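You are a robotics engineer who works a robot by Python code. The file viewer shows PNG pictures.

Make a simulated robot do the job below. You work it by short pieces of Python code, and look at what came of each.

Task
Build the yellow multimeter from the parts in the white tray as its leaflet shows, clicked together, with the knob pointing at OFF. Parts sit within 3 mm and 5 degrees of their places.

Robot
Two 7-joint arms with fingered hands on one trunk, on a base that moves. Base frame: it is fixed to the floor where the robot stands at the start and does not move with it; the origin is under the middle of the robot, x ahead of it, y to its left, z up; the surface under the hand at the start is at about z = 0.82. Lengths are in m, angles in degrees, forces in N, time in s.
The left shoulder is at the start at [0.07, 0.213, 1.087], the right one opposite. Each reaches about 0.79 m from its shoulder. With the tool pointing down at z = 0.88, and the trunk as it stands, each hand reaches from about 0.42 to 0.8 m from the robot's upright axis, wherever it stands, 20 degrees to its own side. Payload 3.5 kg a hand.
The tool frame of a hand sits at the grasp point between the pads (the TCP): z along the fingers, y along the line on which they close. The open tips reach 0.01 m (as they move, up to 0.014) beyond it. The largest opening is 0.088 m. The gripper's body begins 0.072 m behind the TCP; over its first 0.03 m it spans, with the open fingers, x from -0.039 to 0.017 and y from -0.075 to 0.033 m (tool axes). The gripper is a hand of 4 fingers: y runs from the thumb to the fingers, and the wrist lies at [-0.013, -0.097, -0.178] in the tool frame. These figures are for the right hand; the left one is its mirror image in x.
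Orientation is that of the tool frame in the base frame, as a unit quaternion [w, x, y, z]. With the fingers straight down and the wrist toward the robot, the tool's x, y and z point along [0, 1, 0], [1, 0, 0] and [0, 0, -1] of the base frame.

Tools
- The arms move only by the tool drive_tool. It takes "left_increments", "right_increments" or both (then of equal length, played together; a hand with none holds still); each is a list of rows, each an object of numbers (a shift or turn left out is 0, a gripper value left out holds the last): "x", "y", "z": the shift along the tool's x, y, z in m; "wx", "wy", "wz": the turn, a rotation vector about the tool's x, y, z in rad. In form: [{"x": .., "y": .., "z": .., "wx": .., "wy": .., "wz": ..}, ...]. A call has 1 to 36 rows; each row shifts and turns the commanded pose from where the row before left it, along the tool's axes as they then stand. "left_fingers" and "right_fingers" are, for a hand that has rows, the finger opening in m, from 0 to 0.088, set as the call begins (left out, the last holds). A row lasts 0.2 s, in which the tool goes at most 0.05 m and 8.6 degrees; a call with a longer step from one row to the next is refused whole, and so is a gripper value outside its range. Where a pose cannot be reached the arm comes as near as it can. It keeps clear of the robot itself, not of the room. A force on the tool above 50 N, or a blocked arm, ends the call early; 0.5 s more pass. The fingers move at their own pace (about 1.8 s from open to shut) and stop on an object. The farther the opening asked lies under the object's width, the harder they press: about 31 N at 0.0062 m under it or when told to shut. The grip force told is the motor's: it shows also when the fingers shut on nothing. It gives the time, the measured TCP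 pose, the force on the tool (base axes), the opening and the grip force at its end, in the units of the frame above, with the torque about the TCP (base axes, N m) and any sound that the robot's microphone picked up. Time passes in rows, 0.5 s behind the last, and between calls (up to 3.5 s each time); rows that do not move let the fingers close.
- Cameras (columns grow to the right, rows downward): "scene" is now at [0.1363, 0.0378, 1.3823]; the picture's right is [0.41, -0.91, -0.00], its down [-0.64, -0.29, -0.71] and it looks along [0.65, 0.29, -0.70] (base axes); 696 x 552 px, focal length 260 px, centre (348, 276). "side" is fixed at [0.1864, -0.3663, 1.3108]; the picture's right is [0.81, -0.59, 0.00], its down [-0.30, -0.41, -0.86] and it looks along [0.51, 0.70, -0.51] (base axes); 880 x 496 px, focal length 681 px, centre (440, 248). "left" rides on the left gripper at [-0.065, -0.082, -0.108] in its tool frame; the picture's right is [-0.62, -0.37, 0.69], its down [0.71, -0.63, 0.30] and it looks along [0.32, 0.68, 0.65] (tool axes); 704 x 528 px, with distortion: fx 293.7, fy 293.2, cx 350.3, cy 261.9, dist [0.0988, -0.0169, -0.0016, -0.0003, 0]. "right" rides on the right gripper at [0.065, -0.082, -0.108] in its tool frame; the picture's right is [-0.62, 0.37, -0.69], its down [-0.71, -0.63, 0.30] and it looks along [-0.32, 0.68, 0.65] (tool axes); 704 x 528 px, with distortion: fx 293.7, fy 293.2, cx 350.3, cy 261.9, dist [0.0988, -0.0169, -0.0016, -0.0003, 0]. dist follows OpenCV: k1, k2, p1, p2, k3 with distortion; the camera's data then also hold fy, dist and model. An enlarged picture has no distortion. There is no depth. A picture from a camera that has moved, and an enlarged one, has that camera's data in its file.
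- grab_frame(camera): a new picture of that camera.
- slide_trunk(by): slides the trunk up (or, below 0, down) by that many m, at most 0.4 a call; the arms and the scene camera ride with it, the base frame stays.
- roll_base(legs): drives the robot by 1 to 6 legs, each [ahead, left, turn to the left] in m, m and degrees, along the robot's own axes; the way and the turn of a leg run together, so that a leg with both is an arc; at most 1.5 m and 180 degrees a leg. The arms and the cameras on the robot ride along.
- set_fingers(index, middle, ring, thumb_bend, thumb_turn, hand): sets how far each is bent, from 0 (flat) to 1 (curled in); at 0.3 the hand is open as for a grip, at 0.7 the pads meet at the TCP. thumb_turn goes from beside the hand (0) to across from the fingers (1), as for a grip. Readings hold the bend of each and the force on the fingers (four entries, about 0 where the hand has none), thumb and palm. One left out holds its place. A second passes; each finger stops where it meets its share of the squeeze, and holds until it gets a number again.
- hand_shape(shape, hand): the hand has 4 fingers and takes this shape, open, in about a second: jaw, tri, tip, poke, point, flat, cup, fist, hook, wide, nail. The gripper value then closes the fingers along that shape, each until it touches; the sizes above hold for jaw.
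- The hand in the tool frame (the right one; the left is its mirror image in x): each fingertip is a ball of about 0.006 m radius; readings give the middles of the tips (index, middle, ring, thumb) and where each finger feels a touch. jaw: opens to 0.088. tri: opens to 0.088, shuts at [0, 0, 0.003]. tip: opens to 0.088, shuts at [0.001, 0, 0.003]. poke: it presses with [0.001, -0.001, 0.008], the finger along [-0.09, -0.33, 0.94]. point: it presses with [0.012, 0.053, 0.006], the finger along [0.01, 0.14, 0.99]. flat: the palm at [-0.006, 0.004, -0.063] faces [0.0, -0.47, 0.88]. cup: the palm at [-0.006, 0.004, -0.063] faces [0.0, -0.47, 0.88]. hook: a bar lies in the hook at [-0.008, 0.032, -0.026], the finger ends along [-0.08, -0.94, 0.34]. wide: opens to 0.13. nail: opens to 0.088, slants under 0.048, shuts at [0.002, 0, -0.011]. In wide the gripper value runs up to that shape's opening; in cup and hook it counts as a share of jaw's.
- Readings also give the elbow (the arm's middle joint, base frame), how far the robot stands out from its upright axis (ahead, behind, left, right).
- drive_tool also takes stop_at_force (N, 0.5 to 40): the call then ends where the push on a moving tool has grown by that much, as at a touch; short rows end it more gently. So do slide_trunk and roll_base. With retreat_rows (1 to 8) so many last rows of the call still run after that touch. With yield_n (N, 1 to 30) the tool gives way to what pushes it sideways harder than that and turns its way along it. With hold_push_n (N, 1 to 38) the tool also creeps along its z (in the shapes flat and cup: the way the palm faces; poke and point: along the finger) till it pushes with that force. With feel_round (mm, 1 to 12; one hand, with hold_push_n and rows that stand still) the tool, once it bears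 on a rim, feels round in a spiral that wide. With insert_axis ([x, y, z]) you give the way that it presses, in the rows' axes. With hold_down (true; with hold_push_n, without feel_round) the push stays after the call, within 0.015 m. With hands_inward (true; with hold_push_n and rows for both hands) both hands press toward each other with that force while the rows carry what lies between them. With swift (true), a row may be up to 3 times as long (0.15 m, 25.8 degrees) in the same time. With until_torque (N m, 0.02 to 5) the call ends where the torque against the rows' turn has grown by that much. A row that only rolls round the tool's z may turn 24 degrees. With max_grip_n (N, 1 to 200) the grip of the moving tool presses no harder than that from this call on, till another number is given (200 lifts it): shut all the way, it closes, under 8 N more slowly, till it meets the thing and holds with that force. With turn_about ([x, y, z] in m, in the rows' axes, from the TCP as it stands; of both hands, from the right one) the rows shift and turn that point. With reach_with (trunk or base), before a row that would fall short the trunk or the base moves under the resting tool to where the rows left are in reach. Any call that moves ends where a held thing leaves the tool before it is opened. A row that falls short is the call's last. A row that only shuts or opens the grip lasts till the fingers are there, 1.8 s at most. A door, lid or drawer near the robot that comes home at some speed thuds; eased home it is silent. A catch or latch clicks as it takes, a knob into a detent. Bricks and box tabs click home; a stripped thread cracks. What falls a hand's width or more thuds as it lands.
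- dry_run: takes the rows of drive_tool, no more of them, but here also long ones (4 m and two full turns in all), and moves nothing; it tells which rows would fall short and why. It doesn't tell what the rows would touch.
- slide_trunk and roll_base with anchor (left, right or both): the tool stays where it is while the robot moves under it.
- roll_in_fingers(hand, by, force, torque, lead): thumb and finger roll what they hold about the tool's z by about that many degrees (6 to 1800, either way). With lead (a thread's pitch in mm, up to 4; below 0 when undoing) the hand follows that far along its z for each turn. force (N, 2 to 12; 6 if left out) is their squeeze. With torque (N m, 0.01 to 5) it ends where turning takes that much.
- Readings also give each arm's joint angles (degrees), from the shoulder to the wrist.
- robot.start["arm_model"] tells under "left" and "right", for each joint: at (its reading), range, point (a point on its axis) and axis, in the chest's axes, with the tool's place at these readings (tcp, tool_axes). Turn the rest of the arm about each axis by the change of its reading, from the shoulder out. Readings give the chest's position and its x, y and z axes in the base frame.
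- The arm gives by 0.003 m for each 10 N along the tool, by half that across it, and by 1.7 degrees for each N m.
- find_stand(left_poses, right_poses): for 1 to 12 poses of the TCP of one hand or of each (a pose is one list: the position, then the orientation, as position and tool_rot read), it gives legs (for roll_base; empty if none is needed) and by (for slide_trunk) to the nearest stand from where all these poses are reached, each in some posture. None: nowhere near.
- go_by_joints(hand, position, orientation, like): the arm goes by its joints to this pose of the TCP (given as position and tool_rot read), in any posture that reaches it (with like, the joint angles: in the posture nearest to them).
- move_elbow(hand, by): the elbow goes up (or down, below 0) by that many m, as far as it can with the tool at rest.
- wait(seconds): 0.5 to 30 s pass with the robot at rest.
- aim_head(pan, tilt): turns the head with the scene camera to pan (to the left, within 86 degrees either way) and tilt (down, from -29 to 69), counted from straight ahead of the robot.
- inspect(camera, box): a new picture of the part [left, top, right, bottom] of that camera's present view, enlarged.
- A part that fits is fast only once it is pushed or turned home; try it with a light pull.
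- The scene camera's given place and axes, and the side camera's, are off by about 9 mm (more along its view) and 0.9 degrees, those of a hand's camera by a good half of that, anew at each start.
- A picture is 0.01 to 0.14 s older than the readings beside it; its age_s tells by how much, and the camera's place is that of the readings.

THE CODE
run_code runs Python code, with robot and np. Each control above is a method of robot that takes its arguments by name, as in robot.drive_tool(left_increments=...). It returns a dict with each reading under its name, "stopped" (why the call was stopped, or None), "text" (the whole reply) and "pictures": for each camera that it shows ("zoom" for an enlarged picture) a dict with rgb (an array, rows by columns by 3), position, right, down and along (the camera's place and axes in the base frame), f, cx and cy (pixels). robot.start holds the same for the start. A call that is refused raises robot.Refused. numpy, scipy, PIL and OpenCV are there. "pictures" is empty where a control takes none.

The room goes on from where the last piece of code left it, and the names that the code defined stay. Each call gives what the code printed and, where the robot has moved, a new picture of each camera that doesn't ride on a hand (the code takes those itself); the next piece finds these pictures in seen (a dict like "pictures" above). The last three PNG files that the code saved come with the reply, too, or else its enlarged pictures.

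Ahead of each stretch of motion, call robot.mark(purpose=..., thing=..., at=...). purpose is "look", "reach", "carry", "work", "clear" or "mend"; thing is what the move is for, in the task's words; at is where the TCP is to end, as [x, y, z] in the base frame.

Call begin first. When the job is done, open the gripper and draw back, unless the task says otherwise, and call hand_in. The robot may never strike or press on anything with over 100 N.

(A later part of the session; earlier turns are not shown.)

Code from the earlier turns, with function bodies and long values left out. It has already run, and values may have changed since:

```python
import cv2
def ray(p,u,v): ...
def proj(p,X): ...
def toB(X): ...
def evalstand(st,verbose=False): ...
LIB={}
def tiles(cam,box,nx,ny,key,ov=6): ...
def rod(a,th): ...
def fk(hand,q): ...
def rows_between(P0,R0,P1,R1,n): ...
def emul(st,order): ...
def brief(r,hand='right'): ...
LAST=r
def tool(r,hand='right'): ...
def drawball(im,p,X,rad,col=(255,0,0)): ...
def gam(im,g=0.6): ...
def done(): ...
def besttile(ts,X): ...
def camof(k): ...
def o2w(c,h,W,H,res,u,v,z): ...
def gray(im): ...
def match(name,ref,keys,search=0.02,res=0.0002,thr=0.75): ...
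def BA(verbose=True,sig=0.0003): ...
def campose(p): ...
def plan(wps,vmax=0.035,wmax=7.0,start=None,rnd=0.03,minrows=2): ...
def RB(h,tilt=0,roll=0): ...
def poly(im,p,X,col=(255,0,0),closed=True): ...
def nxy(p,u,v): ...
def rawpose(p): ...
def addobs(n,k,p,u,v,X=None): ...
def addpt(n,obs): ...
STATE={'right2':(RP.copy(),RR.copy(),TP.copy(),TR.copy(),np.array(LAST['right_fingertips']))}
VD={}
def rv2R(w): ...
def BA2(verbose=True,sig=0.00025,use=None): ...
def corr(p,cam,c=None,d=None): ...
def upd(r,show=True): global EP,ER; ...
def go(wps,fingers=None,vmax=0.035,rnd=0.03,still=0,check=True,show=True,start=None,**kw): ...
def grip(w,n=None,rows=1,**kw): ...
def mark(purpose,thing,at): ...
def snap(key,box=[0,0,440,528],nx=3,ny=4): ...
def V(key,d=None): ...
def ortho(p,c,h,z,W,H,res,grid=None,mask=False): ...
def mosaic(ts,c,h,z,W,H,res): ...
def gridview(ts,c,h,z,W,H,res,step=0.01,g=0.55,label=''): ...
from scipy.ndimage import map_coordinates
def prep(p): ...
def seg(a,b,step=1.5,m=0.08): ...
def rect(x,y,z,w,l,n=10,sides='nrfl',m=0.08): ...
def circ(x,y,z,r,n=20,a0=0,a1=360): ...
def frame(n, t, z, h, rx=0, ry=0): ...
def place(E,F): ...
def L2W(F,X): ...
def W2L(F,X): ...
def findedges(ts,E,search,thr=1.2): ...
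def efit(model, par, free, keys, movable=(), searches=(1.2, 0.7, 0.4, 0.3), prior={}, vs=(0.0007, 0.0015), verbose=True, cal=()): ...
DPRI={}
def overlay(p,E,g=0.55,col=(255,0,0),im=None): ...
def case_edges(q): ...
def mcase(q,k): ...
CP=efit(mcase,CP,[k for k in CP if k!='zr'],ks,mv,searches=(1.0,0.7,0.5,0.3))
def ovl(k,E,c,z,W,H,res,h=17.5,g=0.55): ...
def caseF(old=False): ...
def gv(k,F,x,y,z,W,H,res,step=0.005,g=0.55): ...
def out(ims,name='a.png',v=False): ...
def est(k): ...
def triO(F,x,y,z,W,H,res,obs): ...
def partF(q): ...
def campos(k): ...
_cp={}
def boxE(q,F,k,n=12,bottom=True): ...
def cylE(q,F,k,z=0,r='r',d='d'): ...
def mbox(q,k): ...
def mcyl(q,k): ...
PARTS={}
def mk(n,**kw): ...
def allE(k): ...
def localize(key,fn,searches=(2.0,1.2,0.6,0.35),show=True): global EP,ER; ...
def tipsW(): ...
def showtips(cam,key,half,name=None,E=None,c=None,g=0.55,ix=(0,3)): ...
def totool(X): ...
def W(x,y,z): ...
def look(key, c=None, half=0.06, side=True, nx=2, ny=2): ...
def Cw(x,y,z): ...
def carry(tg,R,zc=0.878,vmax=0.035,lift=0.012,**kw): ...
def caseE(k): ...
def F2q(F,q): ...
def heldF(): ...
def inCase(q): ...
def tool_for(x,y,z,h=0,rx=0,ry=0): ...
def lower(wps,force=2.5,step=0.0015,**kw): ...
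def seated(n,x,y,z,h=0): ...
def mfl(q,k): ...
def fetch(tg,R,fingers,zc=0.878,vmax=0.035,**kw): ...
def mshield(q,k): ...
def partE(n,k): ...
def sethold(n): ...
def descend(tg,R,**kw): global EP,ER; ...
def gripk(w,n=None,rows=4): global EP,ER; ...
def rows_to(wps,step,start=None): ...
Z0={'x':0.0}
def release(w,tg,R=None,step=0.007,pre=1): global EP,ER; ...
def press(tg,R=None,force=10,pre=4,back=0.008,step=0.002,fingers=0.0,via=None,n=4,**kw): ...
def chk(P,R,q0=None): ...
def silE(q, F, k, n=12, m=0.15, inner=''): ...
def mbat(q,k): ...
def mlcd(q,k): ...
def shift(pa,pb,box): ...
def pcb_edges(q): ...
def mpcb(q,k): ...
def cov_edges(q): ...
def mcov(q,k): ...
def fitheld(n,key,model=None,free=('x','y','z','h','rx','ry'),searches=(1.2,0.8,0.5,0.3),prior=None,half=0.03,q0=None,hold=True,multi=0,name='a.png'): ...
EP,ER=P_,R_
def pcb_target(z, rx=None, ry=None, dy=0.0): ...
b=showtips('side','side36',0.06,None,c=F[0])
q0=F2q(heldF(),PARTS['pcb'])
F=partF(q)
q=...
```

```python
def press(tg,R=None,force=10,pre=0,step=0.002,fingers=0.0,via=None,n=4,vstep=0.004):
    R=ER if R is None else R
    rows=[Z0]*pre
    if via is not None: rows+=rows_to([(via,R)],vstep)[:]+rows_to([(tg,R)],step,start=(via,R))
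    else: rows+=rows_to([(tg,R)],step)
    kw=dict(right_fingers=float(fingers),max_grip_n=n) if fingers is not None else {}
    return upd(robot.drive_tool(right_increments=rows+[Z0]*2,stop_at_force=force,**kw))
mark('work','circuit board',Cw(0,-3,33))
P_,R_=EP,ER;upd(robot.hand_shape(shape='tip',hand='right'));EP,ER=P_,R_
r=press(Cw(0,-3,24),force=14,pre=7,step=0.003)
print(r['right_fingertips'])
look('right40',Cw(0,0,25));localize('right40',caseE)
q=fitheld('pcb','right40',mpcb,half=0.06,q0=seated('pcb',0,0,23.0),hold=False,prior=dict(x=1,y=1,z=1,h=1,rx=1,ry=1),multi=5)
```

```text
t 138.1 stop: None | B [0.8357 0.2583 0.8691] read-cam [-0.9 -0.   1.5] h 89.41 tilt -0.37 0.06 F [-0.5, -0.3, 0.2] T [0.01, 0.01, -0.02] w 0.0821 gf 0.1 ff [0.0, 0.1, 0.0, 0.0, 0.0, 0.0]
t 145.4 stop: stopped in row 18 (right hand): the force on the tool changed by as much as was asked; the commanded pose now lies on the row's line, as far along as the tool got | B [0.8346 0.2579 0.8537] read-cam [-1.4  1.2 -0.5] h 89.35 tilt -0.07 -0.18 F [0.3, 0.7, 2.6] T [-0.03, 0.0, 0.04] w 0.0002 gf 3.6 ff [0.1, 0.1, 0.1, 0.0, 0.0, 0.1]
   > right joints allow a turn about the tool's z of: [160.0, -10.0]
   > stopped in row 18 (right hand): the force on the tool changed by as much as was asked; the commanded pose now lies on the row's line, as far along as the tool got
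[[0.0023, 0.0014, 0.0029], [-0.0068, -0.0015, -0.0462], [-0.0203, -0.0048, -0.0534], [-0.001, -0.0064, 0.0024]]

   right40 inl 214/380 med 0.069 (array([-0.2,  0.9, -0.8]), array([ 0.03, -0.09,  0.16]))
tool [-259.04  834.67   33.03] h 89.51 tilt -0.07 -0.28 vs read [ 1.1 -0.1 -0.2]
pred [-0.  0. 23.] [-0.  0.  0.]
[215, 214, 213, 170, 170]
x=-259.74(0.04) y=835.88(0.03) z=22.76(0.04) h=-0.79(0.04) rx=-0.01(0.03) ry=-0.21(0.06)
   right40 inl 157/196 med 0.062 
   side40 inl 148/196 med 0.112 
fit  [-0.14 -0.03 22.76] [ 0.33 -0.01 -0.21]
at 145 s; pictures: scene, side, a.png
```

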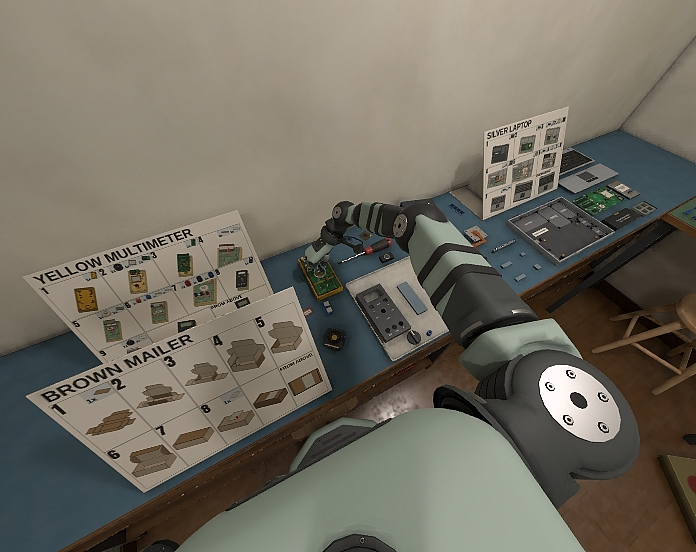

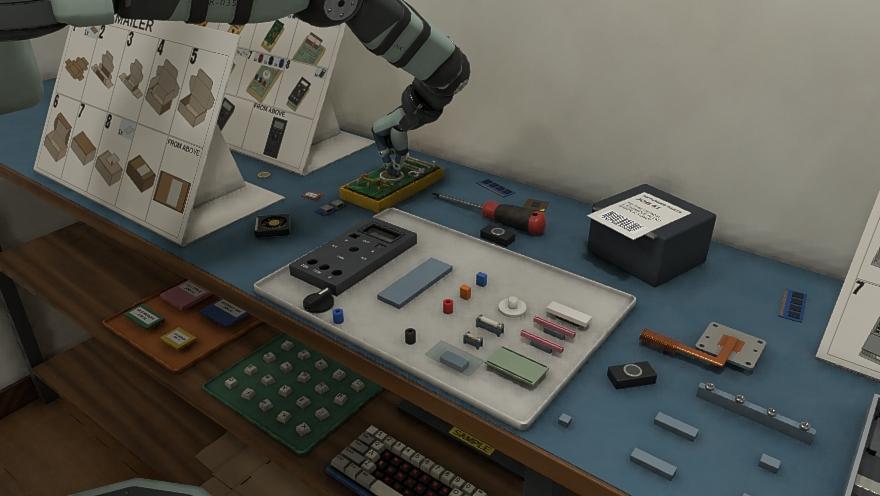

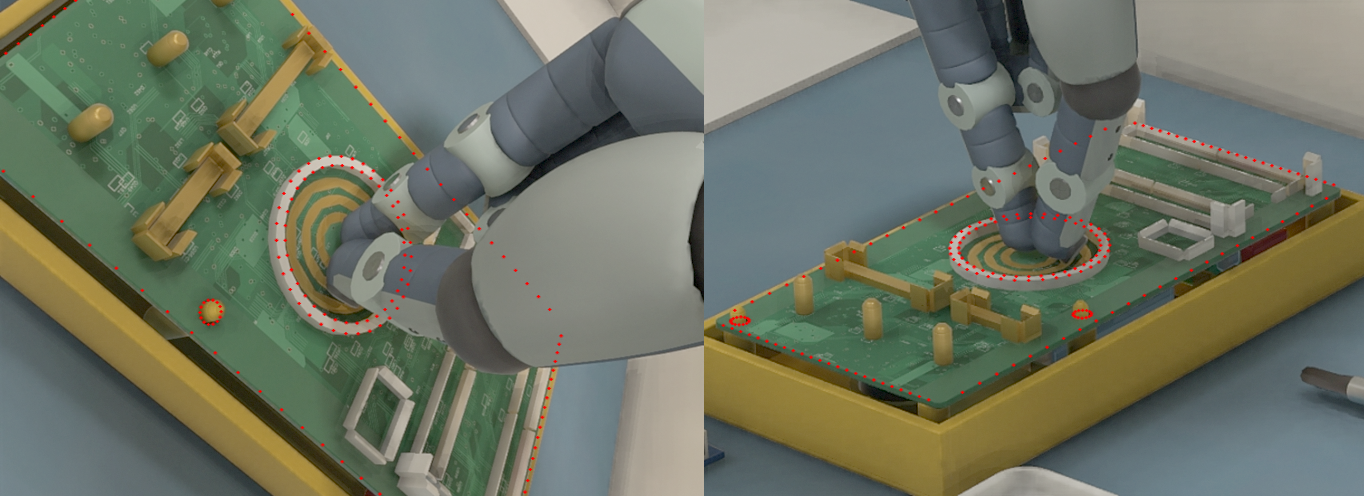

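```python
qs=efit(mshield,seated('shield',0,1.7,11.9),['x','y','z','h','rx','ry'],['right19','right21','side19','side21'],searches=(1.2,0.6,0.3));print('shield',*inCase(qs))
qb=efit(mcyl,seated('buz',0,-50,13.0),['x','y','z'],['side13','side14','side15'],searches=(1.2,0.6,0.3),prior={'x':0.3,'y':0.3});print('buzzer',*inCase(qb))
mark('clear','circuit board',Cw(0,-3,48))
go([(Cw(0,-3,48),ER)],vmax=0.008,check=False)
look('right41',Cw(0,0,25));localize('right41',caseE)
q=fitheld('pcb','right41',mpcb,half=0.06,q0=seated('pcb',0,0,23.3),hold=False,prior=dict(x=0.5,y=0.5,z=1,h=0.5,rx=0.5,ry=0.5),multi=6)
```

```text
x=-259.65(0.02) y=837.56(0.02) z=11.69(0.03) h=-1.06(0.09) rx=-0.29(0.09) ry=0.35(0.08)
   right19 inl 99/126 med 0.067 
   right21 inl 110/126 med 0.084 
   side19 inl 66/140 med 0.231 
   side21 inl 70/140 med 0.165 
shield [-0.09  1.66 11.69] [ 0.05 -0.29  0.35]
x=-260.62(0.21) y=785.81(0.22) z=12.95(0.15)
   side13 inl 40/56 med 0.176 
   side14 inl 41/56 med 0.165 
   side15 inl 41/56 med 0.174 
buzzer [ -0.04 -50.11  12.95] [-0.  0.  0.]
t 146.7 stop: None | B [0.8321 0.2594 0.868 ] read-cam [-1.8  0.7 -0.5] h 89.36 tilt -0.22 0.16 F [0.2, 0.8, -0.2] T [0.0, -0.03, 0.0] w 0.0002 gf 4.2 ff [0.0, 0.1, 0.0, 0.1, 0.0, 0.0]
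   > right joints allow a turn about the tool's z of: [160.0, -20.0]

   right41 inl 189/380 med 0.084 (array([-1.6, -0.2,  0.5]), array([-0.09, -0.27,  0.08]))
tool [-259.5   830.84   48.62] h 89.43 tilt -0.06 -0.08 vs read [ 0.7 -1.   1.1]
pred [-0.   0.  23.3] [-0.  0.  0.]
[222, 222, 222, 221, 221, 221]
x=-259.25(0.04) y=834.48(0.03) z=23.53(0.03) h=-0.91(0.05) rx=0.06(0.03) ry=0.10(0.06)
   right41 inl 128/196 med 0.131 
   side41 inl 171/196 med 0.060 
fit  [ 0.37 -1.42 23.53] [0.2  0.06 0.1 ]
at 147 s; pictures: scene, side, a.png
```

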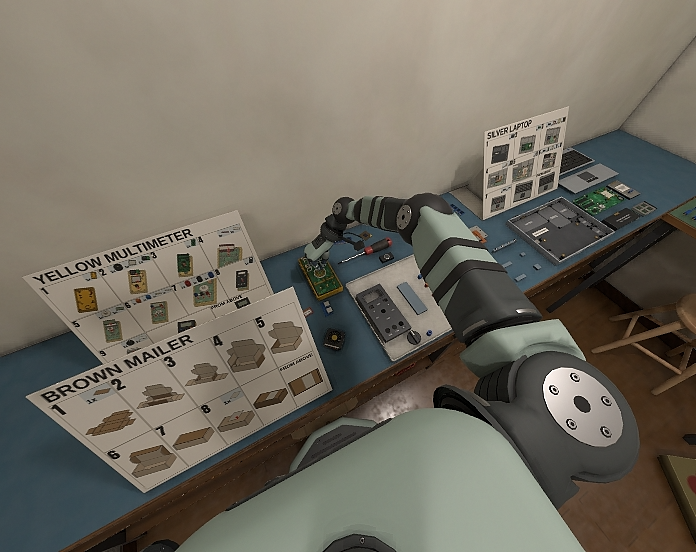

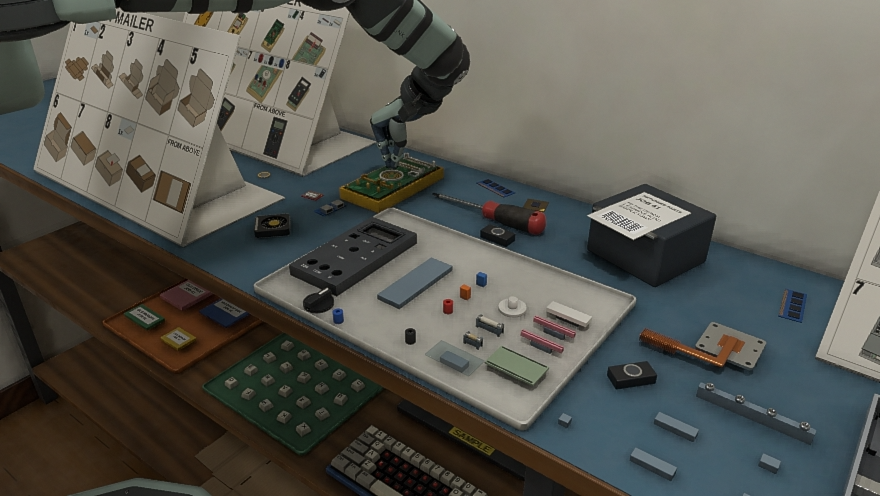

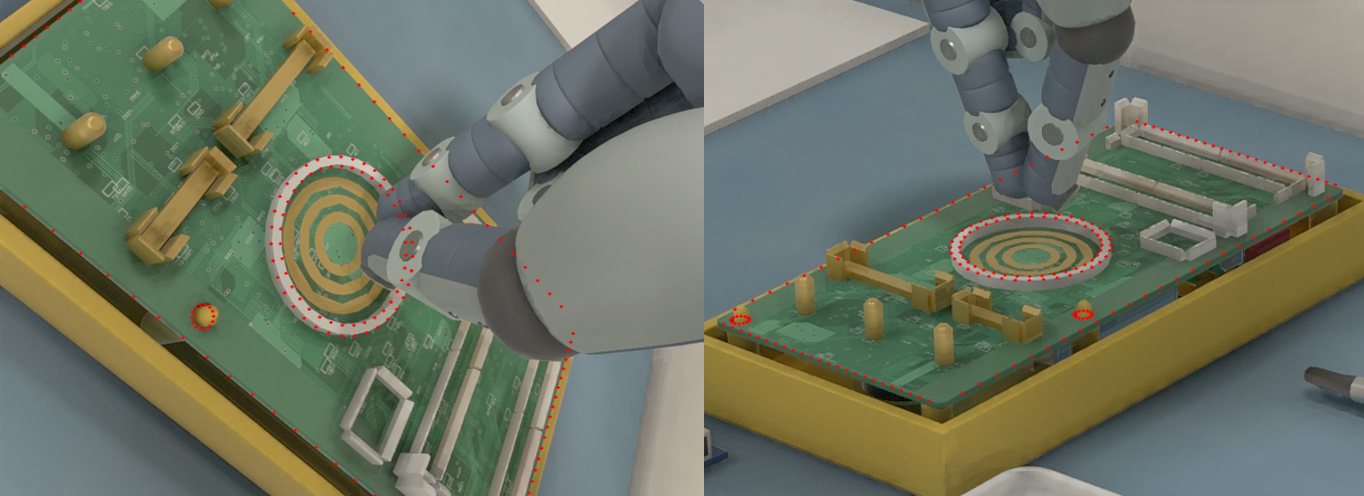

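```python
A,Bp,Cp=LIB['side39'][0],LIB['side40'][0],LIB['side41'][0]
pc=corr(A,'side');print('px per mm of height',(proj(pc,Cw(0,-50,24))-proj(pc,Cw(0,-50,23))))
for nm,X,hw in (('pins',(0,-59,26),30),('fuse',(20,-37,27),25),('far post',(31,70,28),18),('case NR corner',(42,-82,10),22),('case FR corner',(42,82,12),20),('case NL',(-42,-82,10),20)):
    u,v=proj(pc,Cw(*X))[0].astype(int);bx=(u-hw,v-hw,u+hw,v+hw);print(nm,'pressed',shift(A,Bp,bx),'after',shift(A,Cp,bx))
u,v=proj(pc,Cw(36,-20,20))[0].astype(int)
out([cv2.resize(gam(p['rgb'])[v-60:v+70,u-190:u+170],None,fx=2.5,fy=2.5,interpolation=cv2.INTER_CUBIC) for p in (A,Bp,Cp)],v=True)
```

```text
px per mm of height [[-0.1785 -3.4159]]
pins pressed (np.float32(0.16), np.float32(4.52), 0.98) after (np.float32(-1.81), np.float32(4.49), 0.98)
fuse pressed (np.float32(0.35), np.float32(4.66), 0.98) after (np.float32(-1.54), np.float32(4.7), 0.98)
far post pressed (np.float32(0.3), np.float32(4.6), 0.98) after (np.float32(-0.38), np.float32(5.03), 0.99)
case NR corner pressed (np.float32(-1.58), np.float32(1.13), 0.97) after (np.float32(-0.09), np.float32(0.02), 0.98)
case FR corner pressed (np.float32(-1.04), np.float32(5.9), 0.8) after (np.float32(-0.96), np.float32(3.01), 0.92)
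case NL pressed (np.float32(-0.66), np.float32(-1.26), 0.98) after (np.float32(-0.7), np.float32(-0.24), 0.99)
at 147 s; pictures: a.png
```

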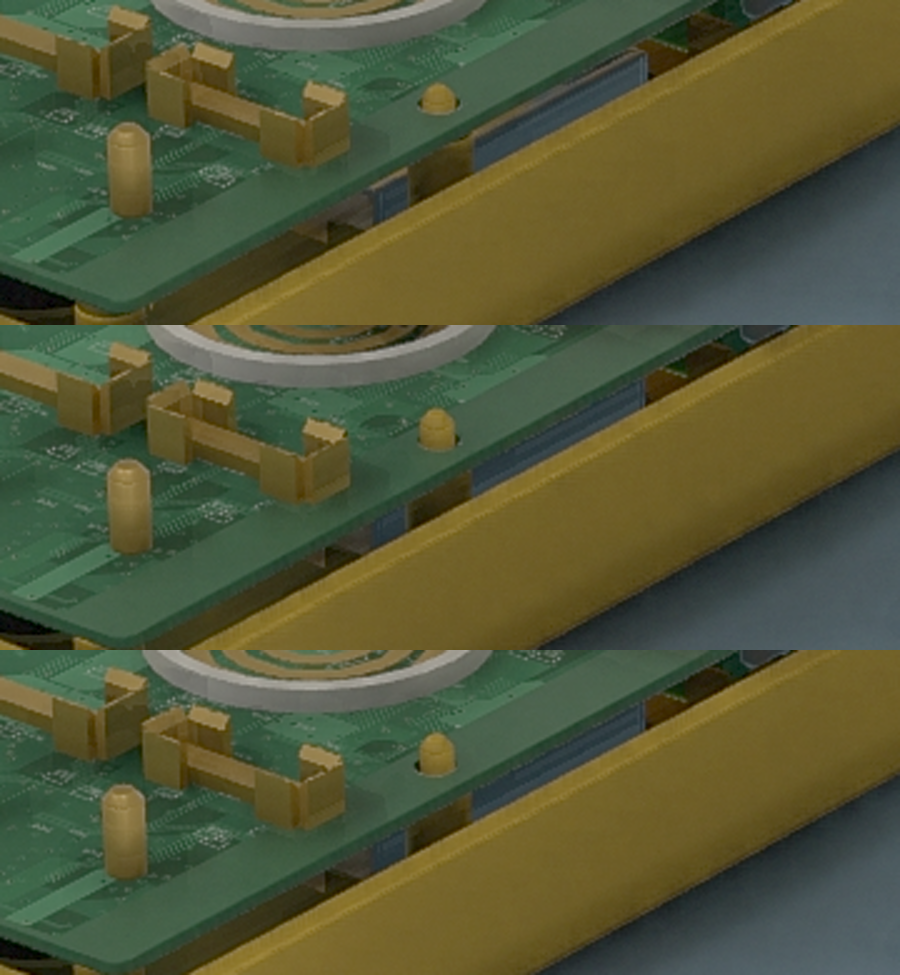

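```python
def cpos(k):
    if k not in _cp: _cp[k]=V(k)[0]['position']
    return _cp[k]
OCC=dict(z=22.0,w=36.6,l=76.6)
def case_vis(k):
    c=W2L(caseF(),cpos(k));sides=('n' if c[1]<-90 else '')+('r' if c[0]>50 else '')+('l' if c[0]<-50 else '')
    E=[rect(0,0,19.5,CP['W'],CP['L'],30,m=0.03),rect(0,0,19.5,CP['W']-2*CP['wt'],CP['L']-2*CP['wt'],30,m=0.03)]
    if sides: E.append(rect(0,0,0.45,CP['W'],CP['L'],20,sides,m=0.05))
    if 'n' in sides: E+=[seg((s*42,-82,2),(s*42,-82,18),8) for s in (-1,1)]
    if 'r' in sides: E+=[seg((42,82,2),(42,82,18),8)]
    E=np.vstack(E);ok=np.ones(len(E),bool)
    for z in (OCC['z']-0.8,OCC['z']+0.8):
        X=E[:,:3]+(c-E[:,:3])*((z-E[:,2])/(c[2]-E[:,2]))[:,None];ok&=~((abs(X[:,0])<OCC['w'])&(abs(X[:,1])<OCC['l']))
    return E[ok]
_cv={}
def mboth(q,k):
    if k not in _cv: _cv[k]=case_vis(k)
    Fc=frame(q['n'],q['t'],820,q['h']);Fp=(L2W(Fc,[q['px'],q['py'],q['pz']]),Fc[1]@rv2R(np.radians([0,0,q['ph']])))
    return np.vstack([place(_cv[k],Fc),place(pcb_edges(PARTS['pcb']),Fp)])
res={}
for i in (39,40,41):
    k='right%d'%i;VD[k]=DPRI[k].copy()
    q=dict(n=CP['n'],t=CP['t'],h=CP['h'],px=-0.2,py=0,pz=24.08 if i==39 else 22.8,ph=0.3)
    q=efit(mboth,q,[],[k],[k],searches=(2,1.2,0.6),verbose=False)
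    res[i]=efit(mboth,q,list(q),[k,'side%d'%i],[k],searches=(0.8,0.5,0.3))
print([k for k in LAST if not k.startswith(('left','right'))])
k='right41';out([ovl(k,mboth(res[41],k),Cw(0,-40,0),0.8428,640,700,0.00015,h=17.5-1.12) for k in ['right41','side41']])
```

```text
n=835.78(0.06) t=259.65(0.05) h=-1.14(0.04) px=-0.39(0.04) py=0.06(0.04) pz=24.12(0.05) ph=0.54(0.04)
   right39 inl 323/405 med 0.043 (array([-0.6,  0.9,  0.7]), array([ 0.02, -0.08,  0.06]))
   side39 inl 319/414 med 0.099 
n=835.78(0.06) t=259.80(0.04) h=-1.19(0.04) px=-0.13(0.04) py=0.06(0.04) pz=22.80(0.05) ph=0.38(0.04)
   right40 inl 328/405 med 0.050 (array([-0.6,  1.1, -0.4]), array([-0.01, -0.16,  0.07]))
   side40 inl 321/414 med 0.092 
n=835.98(0.06) t=259.85(0.05) h=-1.21(0.04) px=-0.44(0.05) py=-0.39(0.04) pz=22.74(0.05) ph=0.23(0.05)
   right41 inl 294/405 med 0.080 (array([-1.4,  0.1,  0.8]), array([-0.14, -0.2 ,  0.03]))
   side41 inl 315/414 med 0.089 
['stopped', 'text', 'clock', 'trunk travel left (down, up)', 'robot x, y, heading', 'stands out', 'chest position', 'chest axes', 'head pan, tilt', 'pictures']
at 147 s; pictures: a.png
```

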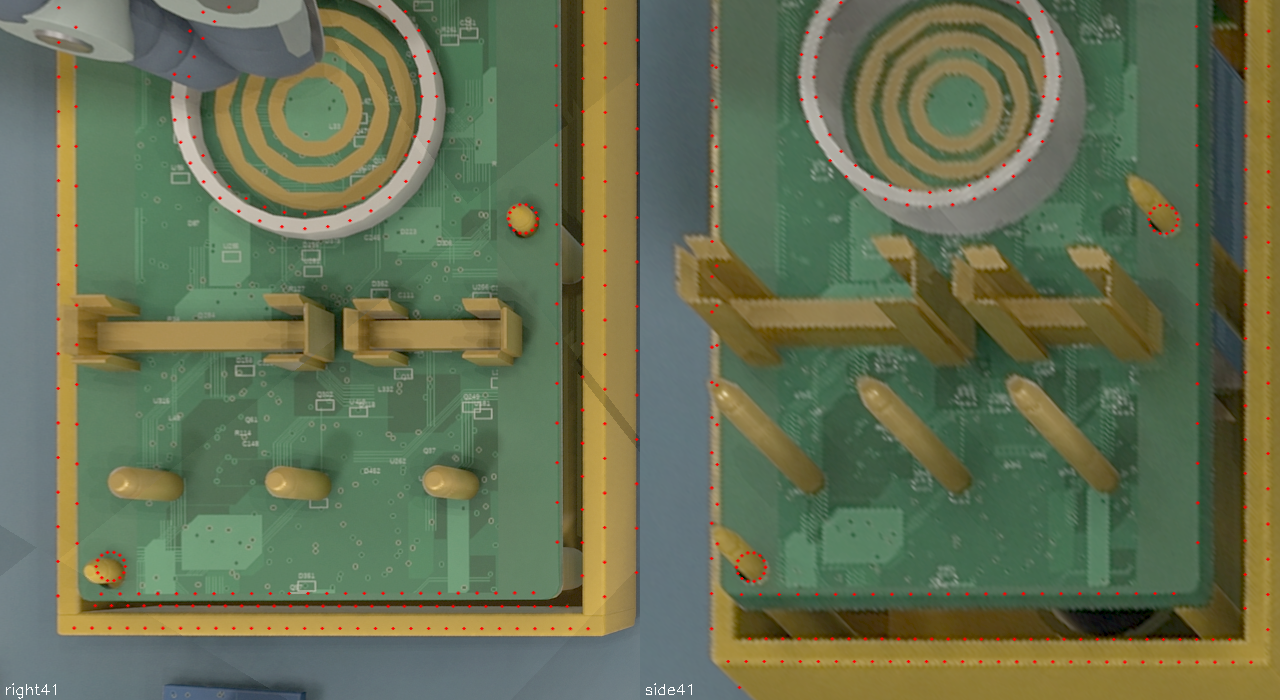

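```python
def sidecrop(k,X,half=0.012,n=300):
    p=besttile(V(k),X)[1];u,v=proj(p,X)[0];s=half*p['f']/((X-p['position'])@p['along'])
    gx,gy=np.meshgrid(np.linspace(u-s,u+s,n),np.linspace(v-s,v+s,n))
    return cv2.remap(np.asarray(p['rgb']).astype(np.uint8),gx.astype(np.float32),gy.astype(np.float32),cv2.INTER_CUBIC)
def sideshift(k1,k2,X,half=0.012,n=300,w=70):
    a,b=sidecrop(k1,X,half,n),sidecrop(k2,X,half,n);m=35
    S=cv2.matchTemplate(gray(b)[n//2-w-m:n//2+w+m,n//2-w-m:n//2+w+m],gray(a)[n//2-w:n//2+w,n//2-w:n//2+w],cv2.TM_CCOEFF_NORMED);_,sm,_,(u,v)=cv2.minMaxLoc(S)
    return 'right %.2f down %.2f mm (%.2f)'%((u-m)*2000*half/n,(v-m)*2000*half/n,sm)
for X in (Cw(23,25,10),Cw(-23,-21,10),Cw(23,-21,11)):
    print([ (k,sideshift('side21',k,X,w=45)) for k in ('side14','side15','side19')])
print('buzzer',[(k,sideshift('side15',k,Cw(0,-50,12),w=100)) for k in ('side13','side9','side21')])
out([np.hstack([gam(sidecrop(k,X)) for k in ('side14','side15','side19','side21')]) for X in (Cw(23,25,10),Cw(-23,-21,10))],v=True)
```

```text
[('side14', 'right 0.08 down 0.00 mm (0.74)'), ('side15', 'right -0.16 down 0.08 mm (0.74)'), ('side19', 'right 1.60 down -0.88 mm (0.88)')]
[('side14', 'right 0.00 down -0.24 mm (0.66)'), ('side15', 'right -0.08 down 0.00 mm (0.88)'), ('side19', 'right -0.08 down 0.00 mm (0.95)')]
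[('side14', 'right 0.32 down -0.16 mm (0.96)'), ('side15', 'right 0.00 down 0.00 mm (0.93)'), ('side19', 'right 0.00 down -0.08 mm (0.98)')]
buzzer [('side13', 'right 0.16 down -0.08 mm (0.98)'), ('side9', 'right 0.16 down -0.16 mm (0.78)'), ('side21', 'right 0.08 down 0.00 mm (0.86)')]
at 147 s; pictures: a.png
```

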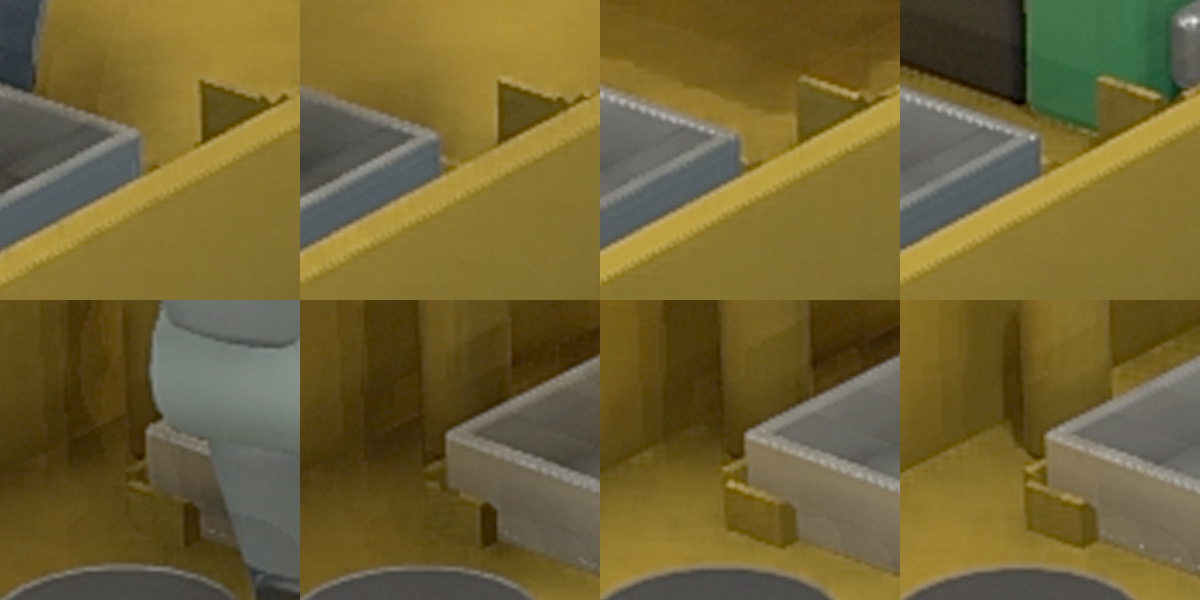

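```python
REPLIES=[]
_upd2=upd
def upd(r,show=True):
    REPLIES.append({k:v for k,v in r.items() if k!='pictures'});return _upd2(r,show)
CP.update(n=835.8,t=259.75,h=-1.17)
def pcbF(): return (L2W(caseF(),[PB['px'],PB['py'],PB['pz']]),caseF()[1]@rv2R(np.radians([0,0,PB['ph']])))
PB=dict(px=-0.3,py=-0.5,pz=22.8,ph=0.2)
def fitboth(key,free=('n','t','h','px','py','pz','ph'),init={},multi=((0,0,0),(0,-0.7,0),(0,0.7,0),(0,0,1.2))):
    global EP,ER
    sk=key.replace('right','side');best=None
    for d in multi:
        VD[key]=DPRI[key].copy();q=dict(n=CP['n'],t=CP['t'],h=CP['h'],**PB);q.update(init);q['px']+=d[0];q['py']+=d[1];q['pz']+=d[2]
        Ep=mboth(q,key)[len(_cv[key]):]
        efit(lambda q,k:Ep,{},[],[key],[key],searches=(2,1.2,0.6),verbose=False)
        q=efit(mboth,q,free,[key,sk],[key],searches=(1.0,0.6,0.4,0.3),verbose=False);s=0
        for k in (key,sk):
            E=mboth(q,k);o=findedges(V(k),E,0.3);p=V(k)[0];ok=~np.isnan(o[:,0]);Xc=(E[ok,:3]-p['position'])@np.stack([p['right'],p['down'],p['along']],1)
            e=((Xc[:,:2]-o[ok,:2]*Xc[:,2:])*o[ok,2:]).sum(1)*1000;s+=np.exp(-(e/0.15)**2).sum()
        if best is None or s>best[0]: best=(s,q,VD[key].copy())
    s,q,VD[key]=best;EP,ER=est(key)
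    print('score %.0f'%s,{a:round(b,2) for a,b in q.items()},'tool in case',W2L(caseF(),EP).round(2),'vs read',((EP-STATE[key][0])*1000).round(1));return q
q=fitboth('right41')
mark('work','circuit board',Cw(0,-3.5,34.2))
Rr=RB(89)
go([(Cw(-0.3,-3.5,42),Rr),(Cw(-0.3,-3.5,34.0),Rr)],fingers=0.034,vmax=0.003,check=False,stop_at_force=2.5,rnd=0.001)
gripk(0.0,5,rows=6)
look('right42',Cw(0,0,25));q=fitboth('right42')
showtips('side','side42',0.025,'a.png');
```

```text
score 512 {'n': 835.83, 't': 259.88, 'h': -1.2, 'px': -0.29, 'py': -0.29, 'pz': 22.8, 'ph': 0.23} tool in case [-0.05 -3.84 48.04] vs read [ 1.6 -0.3  0.5]
t 148.4 stop: None | B [0.8325 0.2593 0.8541] read-cam [-0.4  0.3 -0.3] h 88.91 tilt -0.11 0.00 F [0.2, 0.2, -0.4] T [0.03, 0.03, 0.03] w 0.0332 gf 0.1 ff [0.0, 0.0, 0.1, 0.0, 0.1, 0.1]
   > right joints allow a turn about the tool's z of: [160.0, -10.0]
t 150.3 stop: None | B [0.833  0.2578 0.8547] read-cam [-1.6  1.1  0.8] h 88.83 tilt 0.07 -0.16 F [1.4, -2.2, 2.6] T [-0.07, -0.05, 0.01] w 0.0252 gf 5.5 ff [3.4, 0.0, 0.0, 0.0, 6.9, 0.0]
   > right joints allow a turn about the tool's z of: [160.0, -10.0]
   > heard: snap
tips [[0.0004, 0.0191, 0.0027], [-0.007, -0.0031, -0.0467], [-0.0209, -0.0063, -0.0517], [0.0002, -0.0166, 0.0018]] {'right_touch': [[0.0, 0.0198, 0.0091], None, None, [0.0004, -0.0198, 0.0093]]}
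score 474 {'n': 835.72, 't': 260.05, 'h': -1.17, 'px': 0.05, 'py': 0.09, 'pz': 22.96, 'ph': 0.3} tool in case [ 0.67 -3.42 34.82] vs read [ 0.6  0.1 -0.7]
at 150 s; pictures: scene, side, a.png
```

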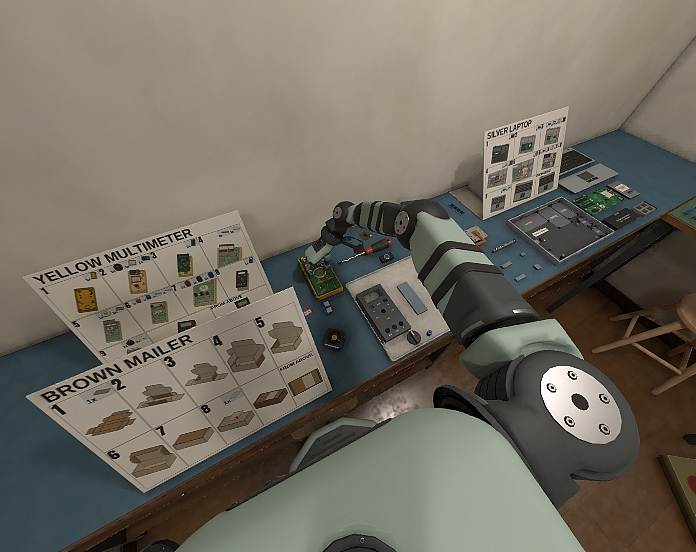

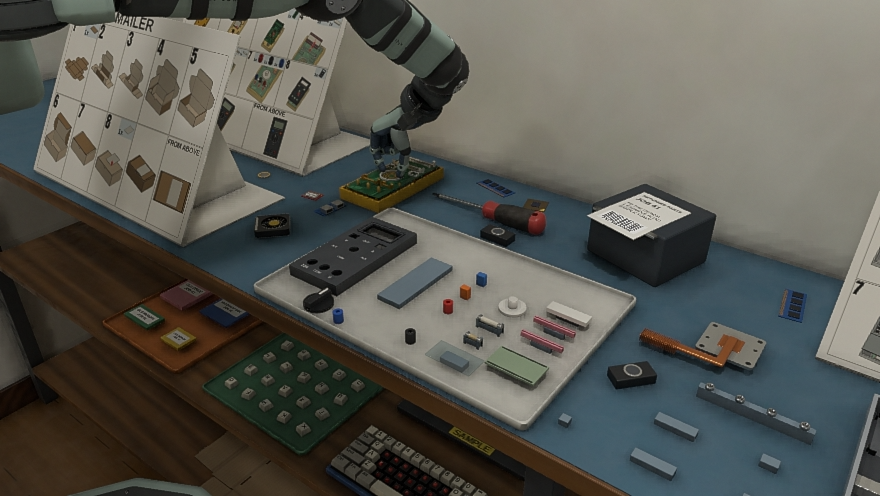

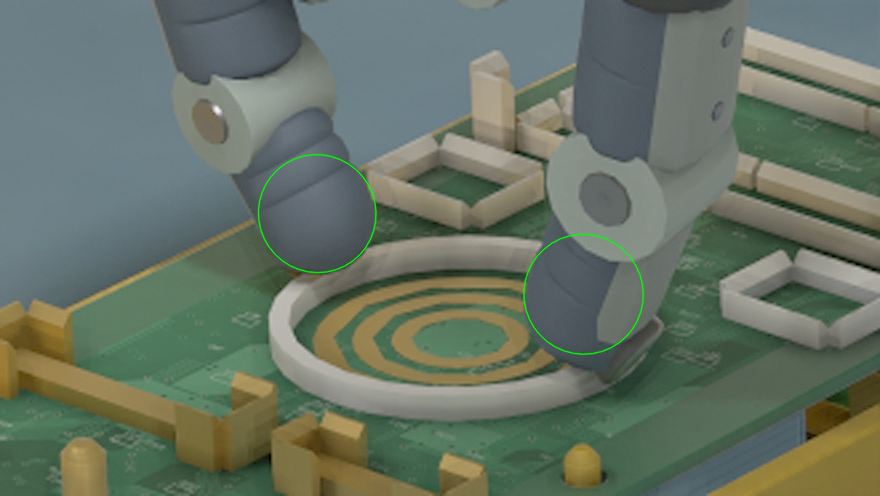

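```python
r=upd(robot.drive_tool(right_increments=[{'z':-0.001}]*4+[Z0]*3));print(r.get('right_mean force'),r['right_fingertips'],r.get('right_touch'))
look('right43',Cw(0,0,25))
A,Bp=LIB['side42'][0],LIB['side43'][0];pc=corr(A,'side')
for nm,X,hw in (('pins',(0,-59,26),30),('far post',(31,70,28),18),('case NR corner',(42,-82,10),22),('case FR corner',(42,82,8),14),('case NL',(-42,-82,10),20)):
    u,v=proj(pc,Cw(*X))[0].astype(int);bx=(u-hw,v-hw,u+hw,v+hw)
    try: print(nm,shift(A,Bp,bx))
    except Exception as e: print(nm,'big')
out([gam(A['rgb']),gam(Bp['rgb'])],v=True)
```

```text
t 151.8 stop: None | B [0.8322 0.2593 0.8563] read-cam [-2.2  1.1  0.8] h 88.87 tilt 0.08 0.12 F [-0.9, 0.0, -1.4] T [-0.03, 0.0, 0.02] w 0.0229 gf 3.0 ff [2.3, 0.0, 0.0, 0.0, 2.1, 0.0]
   > right joints allow a turn about the tool's z of: [160.0, -10.0]
[-0.59, 0.38, -1.5] [[-0.0001, 0.0202, 0.004], [-0.0072, -0.0014, -0.0458], [-0.0208, -0.0055, -0.0518], [-0.0001, -0.0166, 0.0021]] [[-0.0001, 0.0215, 0.0092], None, None, [0.0008, -0.0183, 0.0099]]
pins (np.float32(-10.68), np.float32(-9.6), 0.98)
far post (np.float32(-6.33), np.float32(-0.9), 0.97)
case NR corner (np.float32(-4.77), np.float32(3.11), 0.85)
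case FR corner (np.float32(-6.83), np.float32(-1.26), 0.98)
case NL (np.float32(-10.01), np.float32(-4.46), 0.98)
at 152 s; pictures: scene, side, a.png
```

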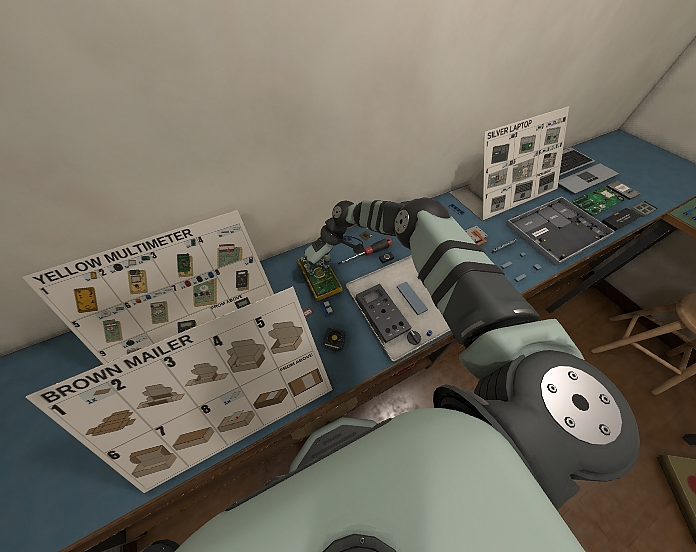

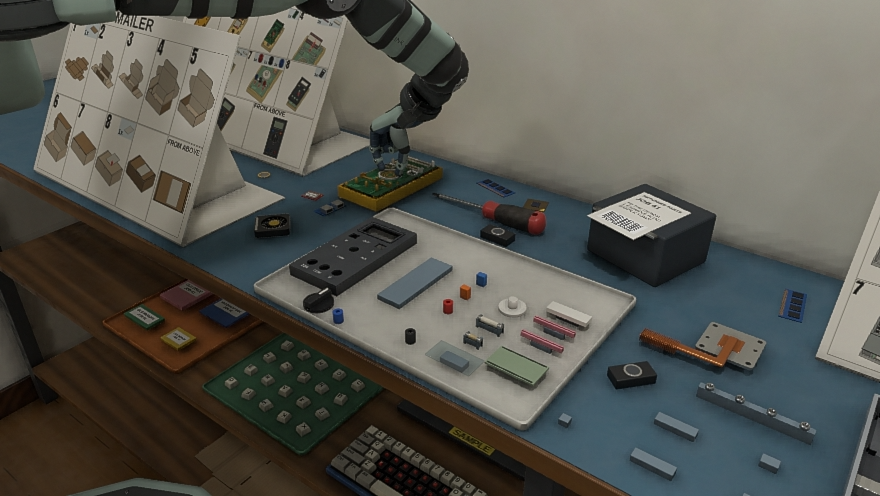

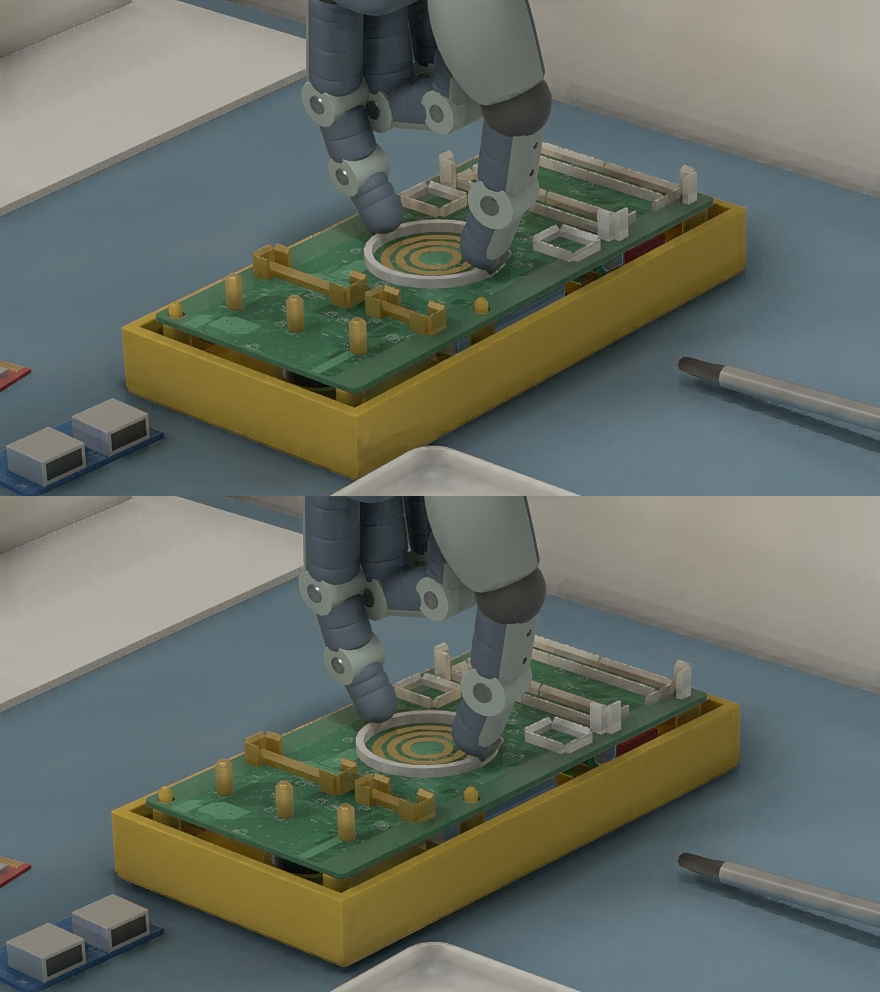

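```python
mark('clear','circuit board',Cw(0,-3,52))
upd(robot.drive_tool(right_increments=[{'z':0.0013}]*2))
release(0.034,EP+[0,0,0.018],pre=2)
look('right44',Cw(0,0,25))
PB.update(px=0.05,py=0.05,ph=0.3,pz=22.8)
best=None
E0=None
def relocate(key,dn=(0,-1.2,1.2),dt=(0,1.2,2.4,-1.2),dh=(0,-1,1)):
    # coarse search of the case pose in the side picture
    sk=key.replace('right','side');p=V(sk)[0];im=prep(p).astype(np.float32);g=np.sqrt((cv2.Sobel(im,cv2.CV_32F,1,0)**2+cv2.Sobel(im,cv2.CV_32F,0,1)**2).sum(2));g=cv2.GaussianBlur(np.sqrt(g),(0,0),1);C=[]
    for a in np.arange(-4,4.1,0.4):
        for b in np.arange(-4,4.1,0.4):
            for h in np.arange(-2.4,2.41,0.4):
                q=dict(n=CP['n']+a,t=CP['t']+b,h=CP['h']+h,**PB);uv=proj(p,mboth(q,sk)[:,:3]);C.append((map_coordinates(g,[uv[:,1],uv[:,0]],order=1).mean(),q))
    q=max(C,key=lambda c:c[0])[1];return {k:q[k] for k in 'nth'}
ini=relocate('right44');print(ini)
q=fitboth('right44',init=ini,multi=((0,0,0),))
CP.update({k:q[k] for k in 'nth'});PB.update({k:q[k] for k in PB})
out([ovl(k,mboth(q,k),Cw(0,0,0),0.8428,480,880,0.0002,h=17.5+CP['h']) for k in ['right44','side44']])
```

```text
t 152.8 stop: None | B [0.8325 0.2599 0.8553] read-cam [-1.2  1.3  0.1] h 88.86 tilt -0.01 0.00 F [-0.2, -0.1, 0.9] T [0.01, -0.01, -0.03] w 0.0231 gf 3.2 ff [2.5, 0.0, 0.0, 0.0, 2.2, 0.1]
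   > right joints allow a turn about the tool's z of: [160.0, -10.0]
t 155.4 stop: None | B [0.8309 0.2598 0.8714] read-cam [0.8 1.6 1. ] h 88.89 tilt -0.05 0.20 F [-0.2, 0.1, 0.8] T [0.01, 0.01, 0.03] w 0.0328 gf 0.0 ff [0.0, 0.0, 0.1, 0.1, 0.0, 0.0]
   > right joints allow a turn about the tool's z of: [160.0, -20.0]
{'n': np.float64(835.4), 't': np.float64(262.95), 'h': np.float64(-2.37)}
score 504 {'n': 835.22, 't': 262.84, 'h': -2.18, 'px': -0.0, 'py': 0.11, 'pz': 22.97, 'ph': 0.22} tool in case [-0.8  -3.69 51.81] vs read [ 0.1 -0.4 -0.6]
at 155 s; pictures: scene, side, a.png
```

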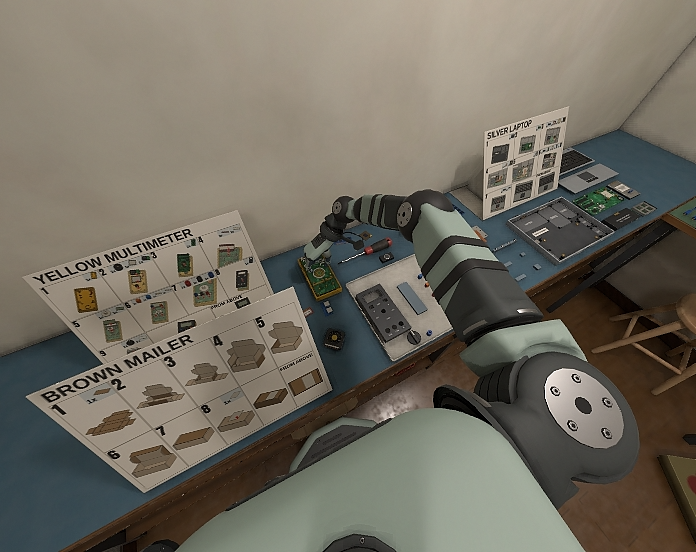

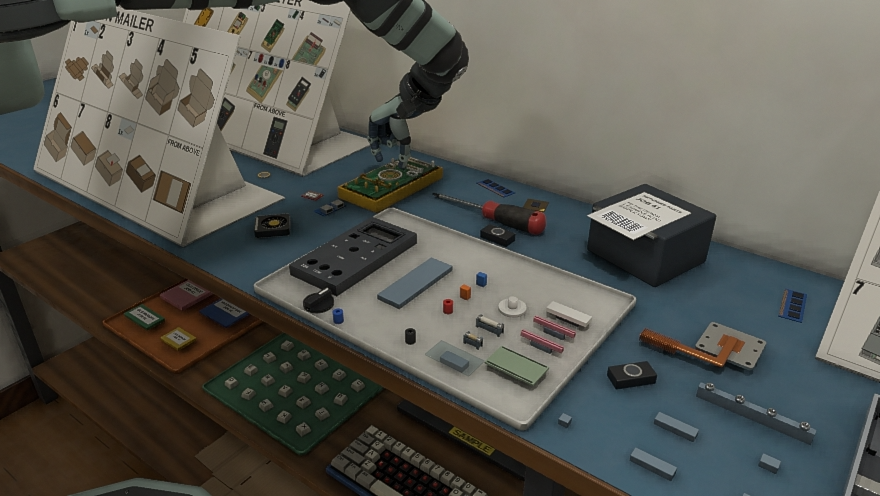

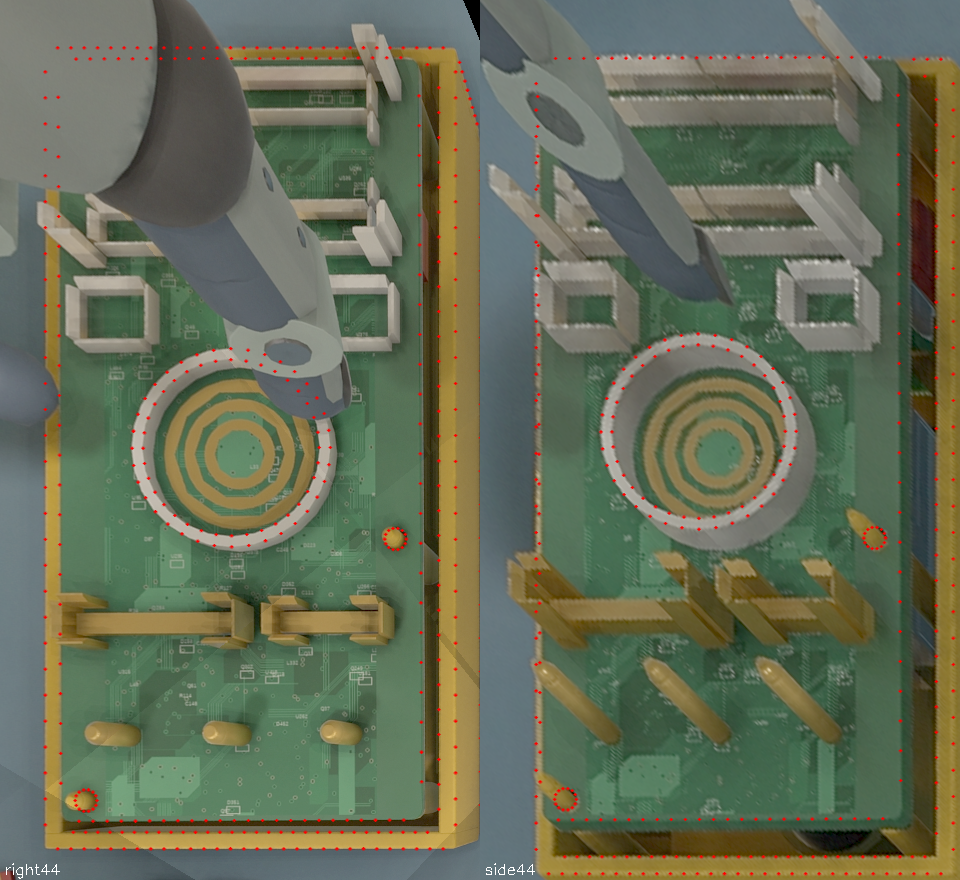

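```python
F0=frame(629.27,59.6,833.37,-0.38)
out([gv(k,F0,20,46,0,500,900,0.00007,step=0.002,g=0.7) for k in ['right5','right6','side1']])
out([gv('right23',F0,0,-45,0,1000,520,0.000075,step=0.002,g=0.7),gv('side22',F0,0,-40,0,1000,520,0.000075,step=0.002,g=0.7)],'b.png',v=True)
```

```text
at 155 s; pictures: a.png, b.png
```

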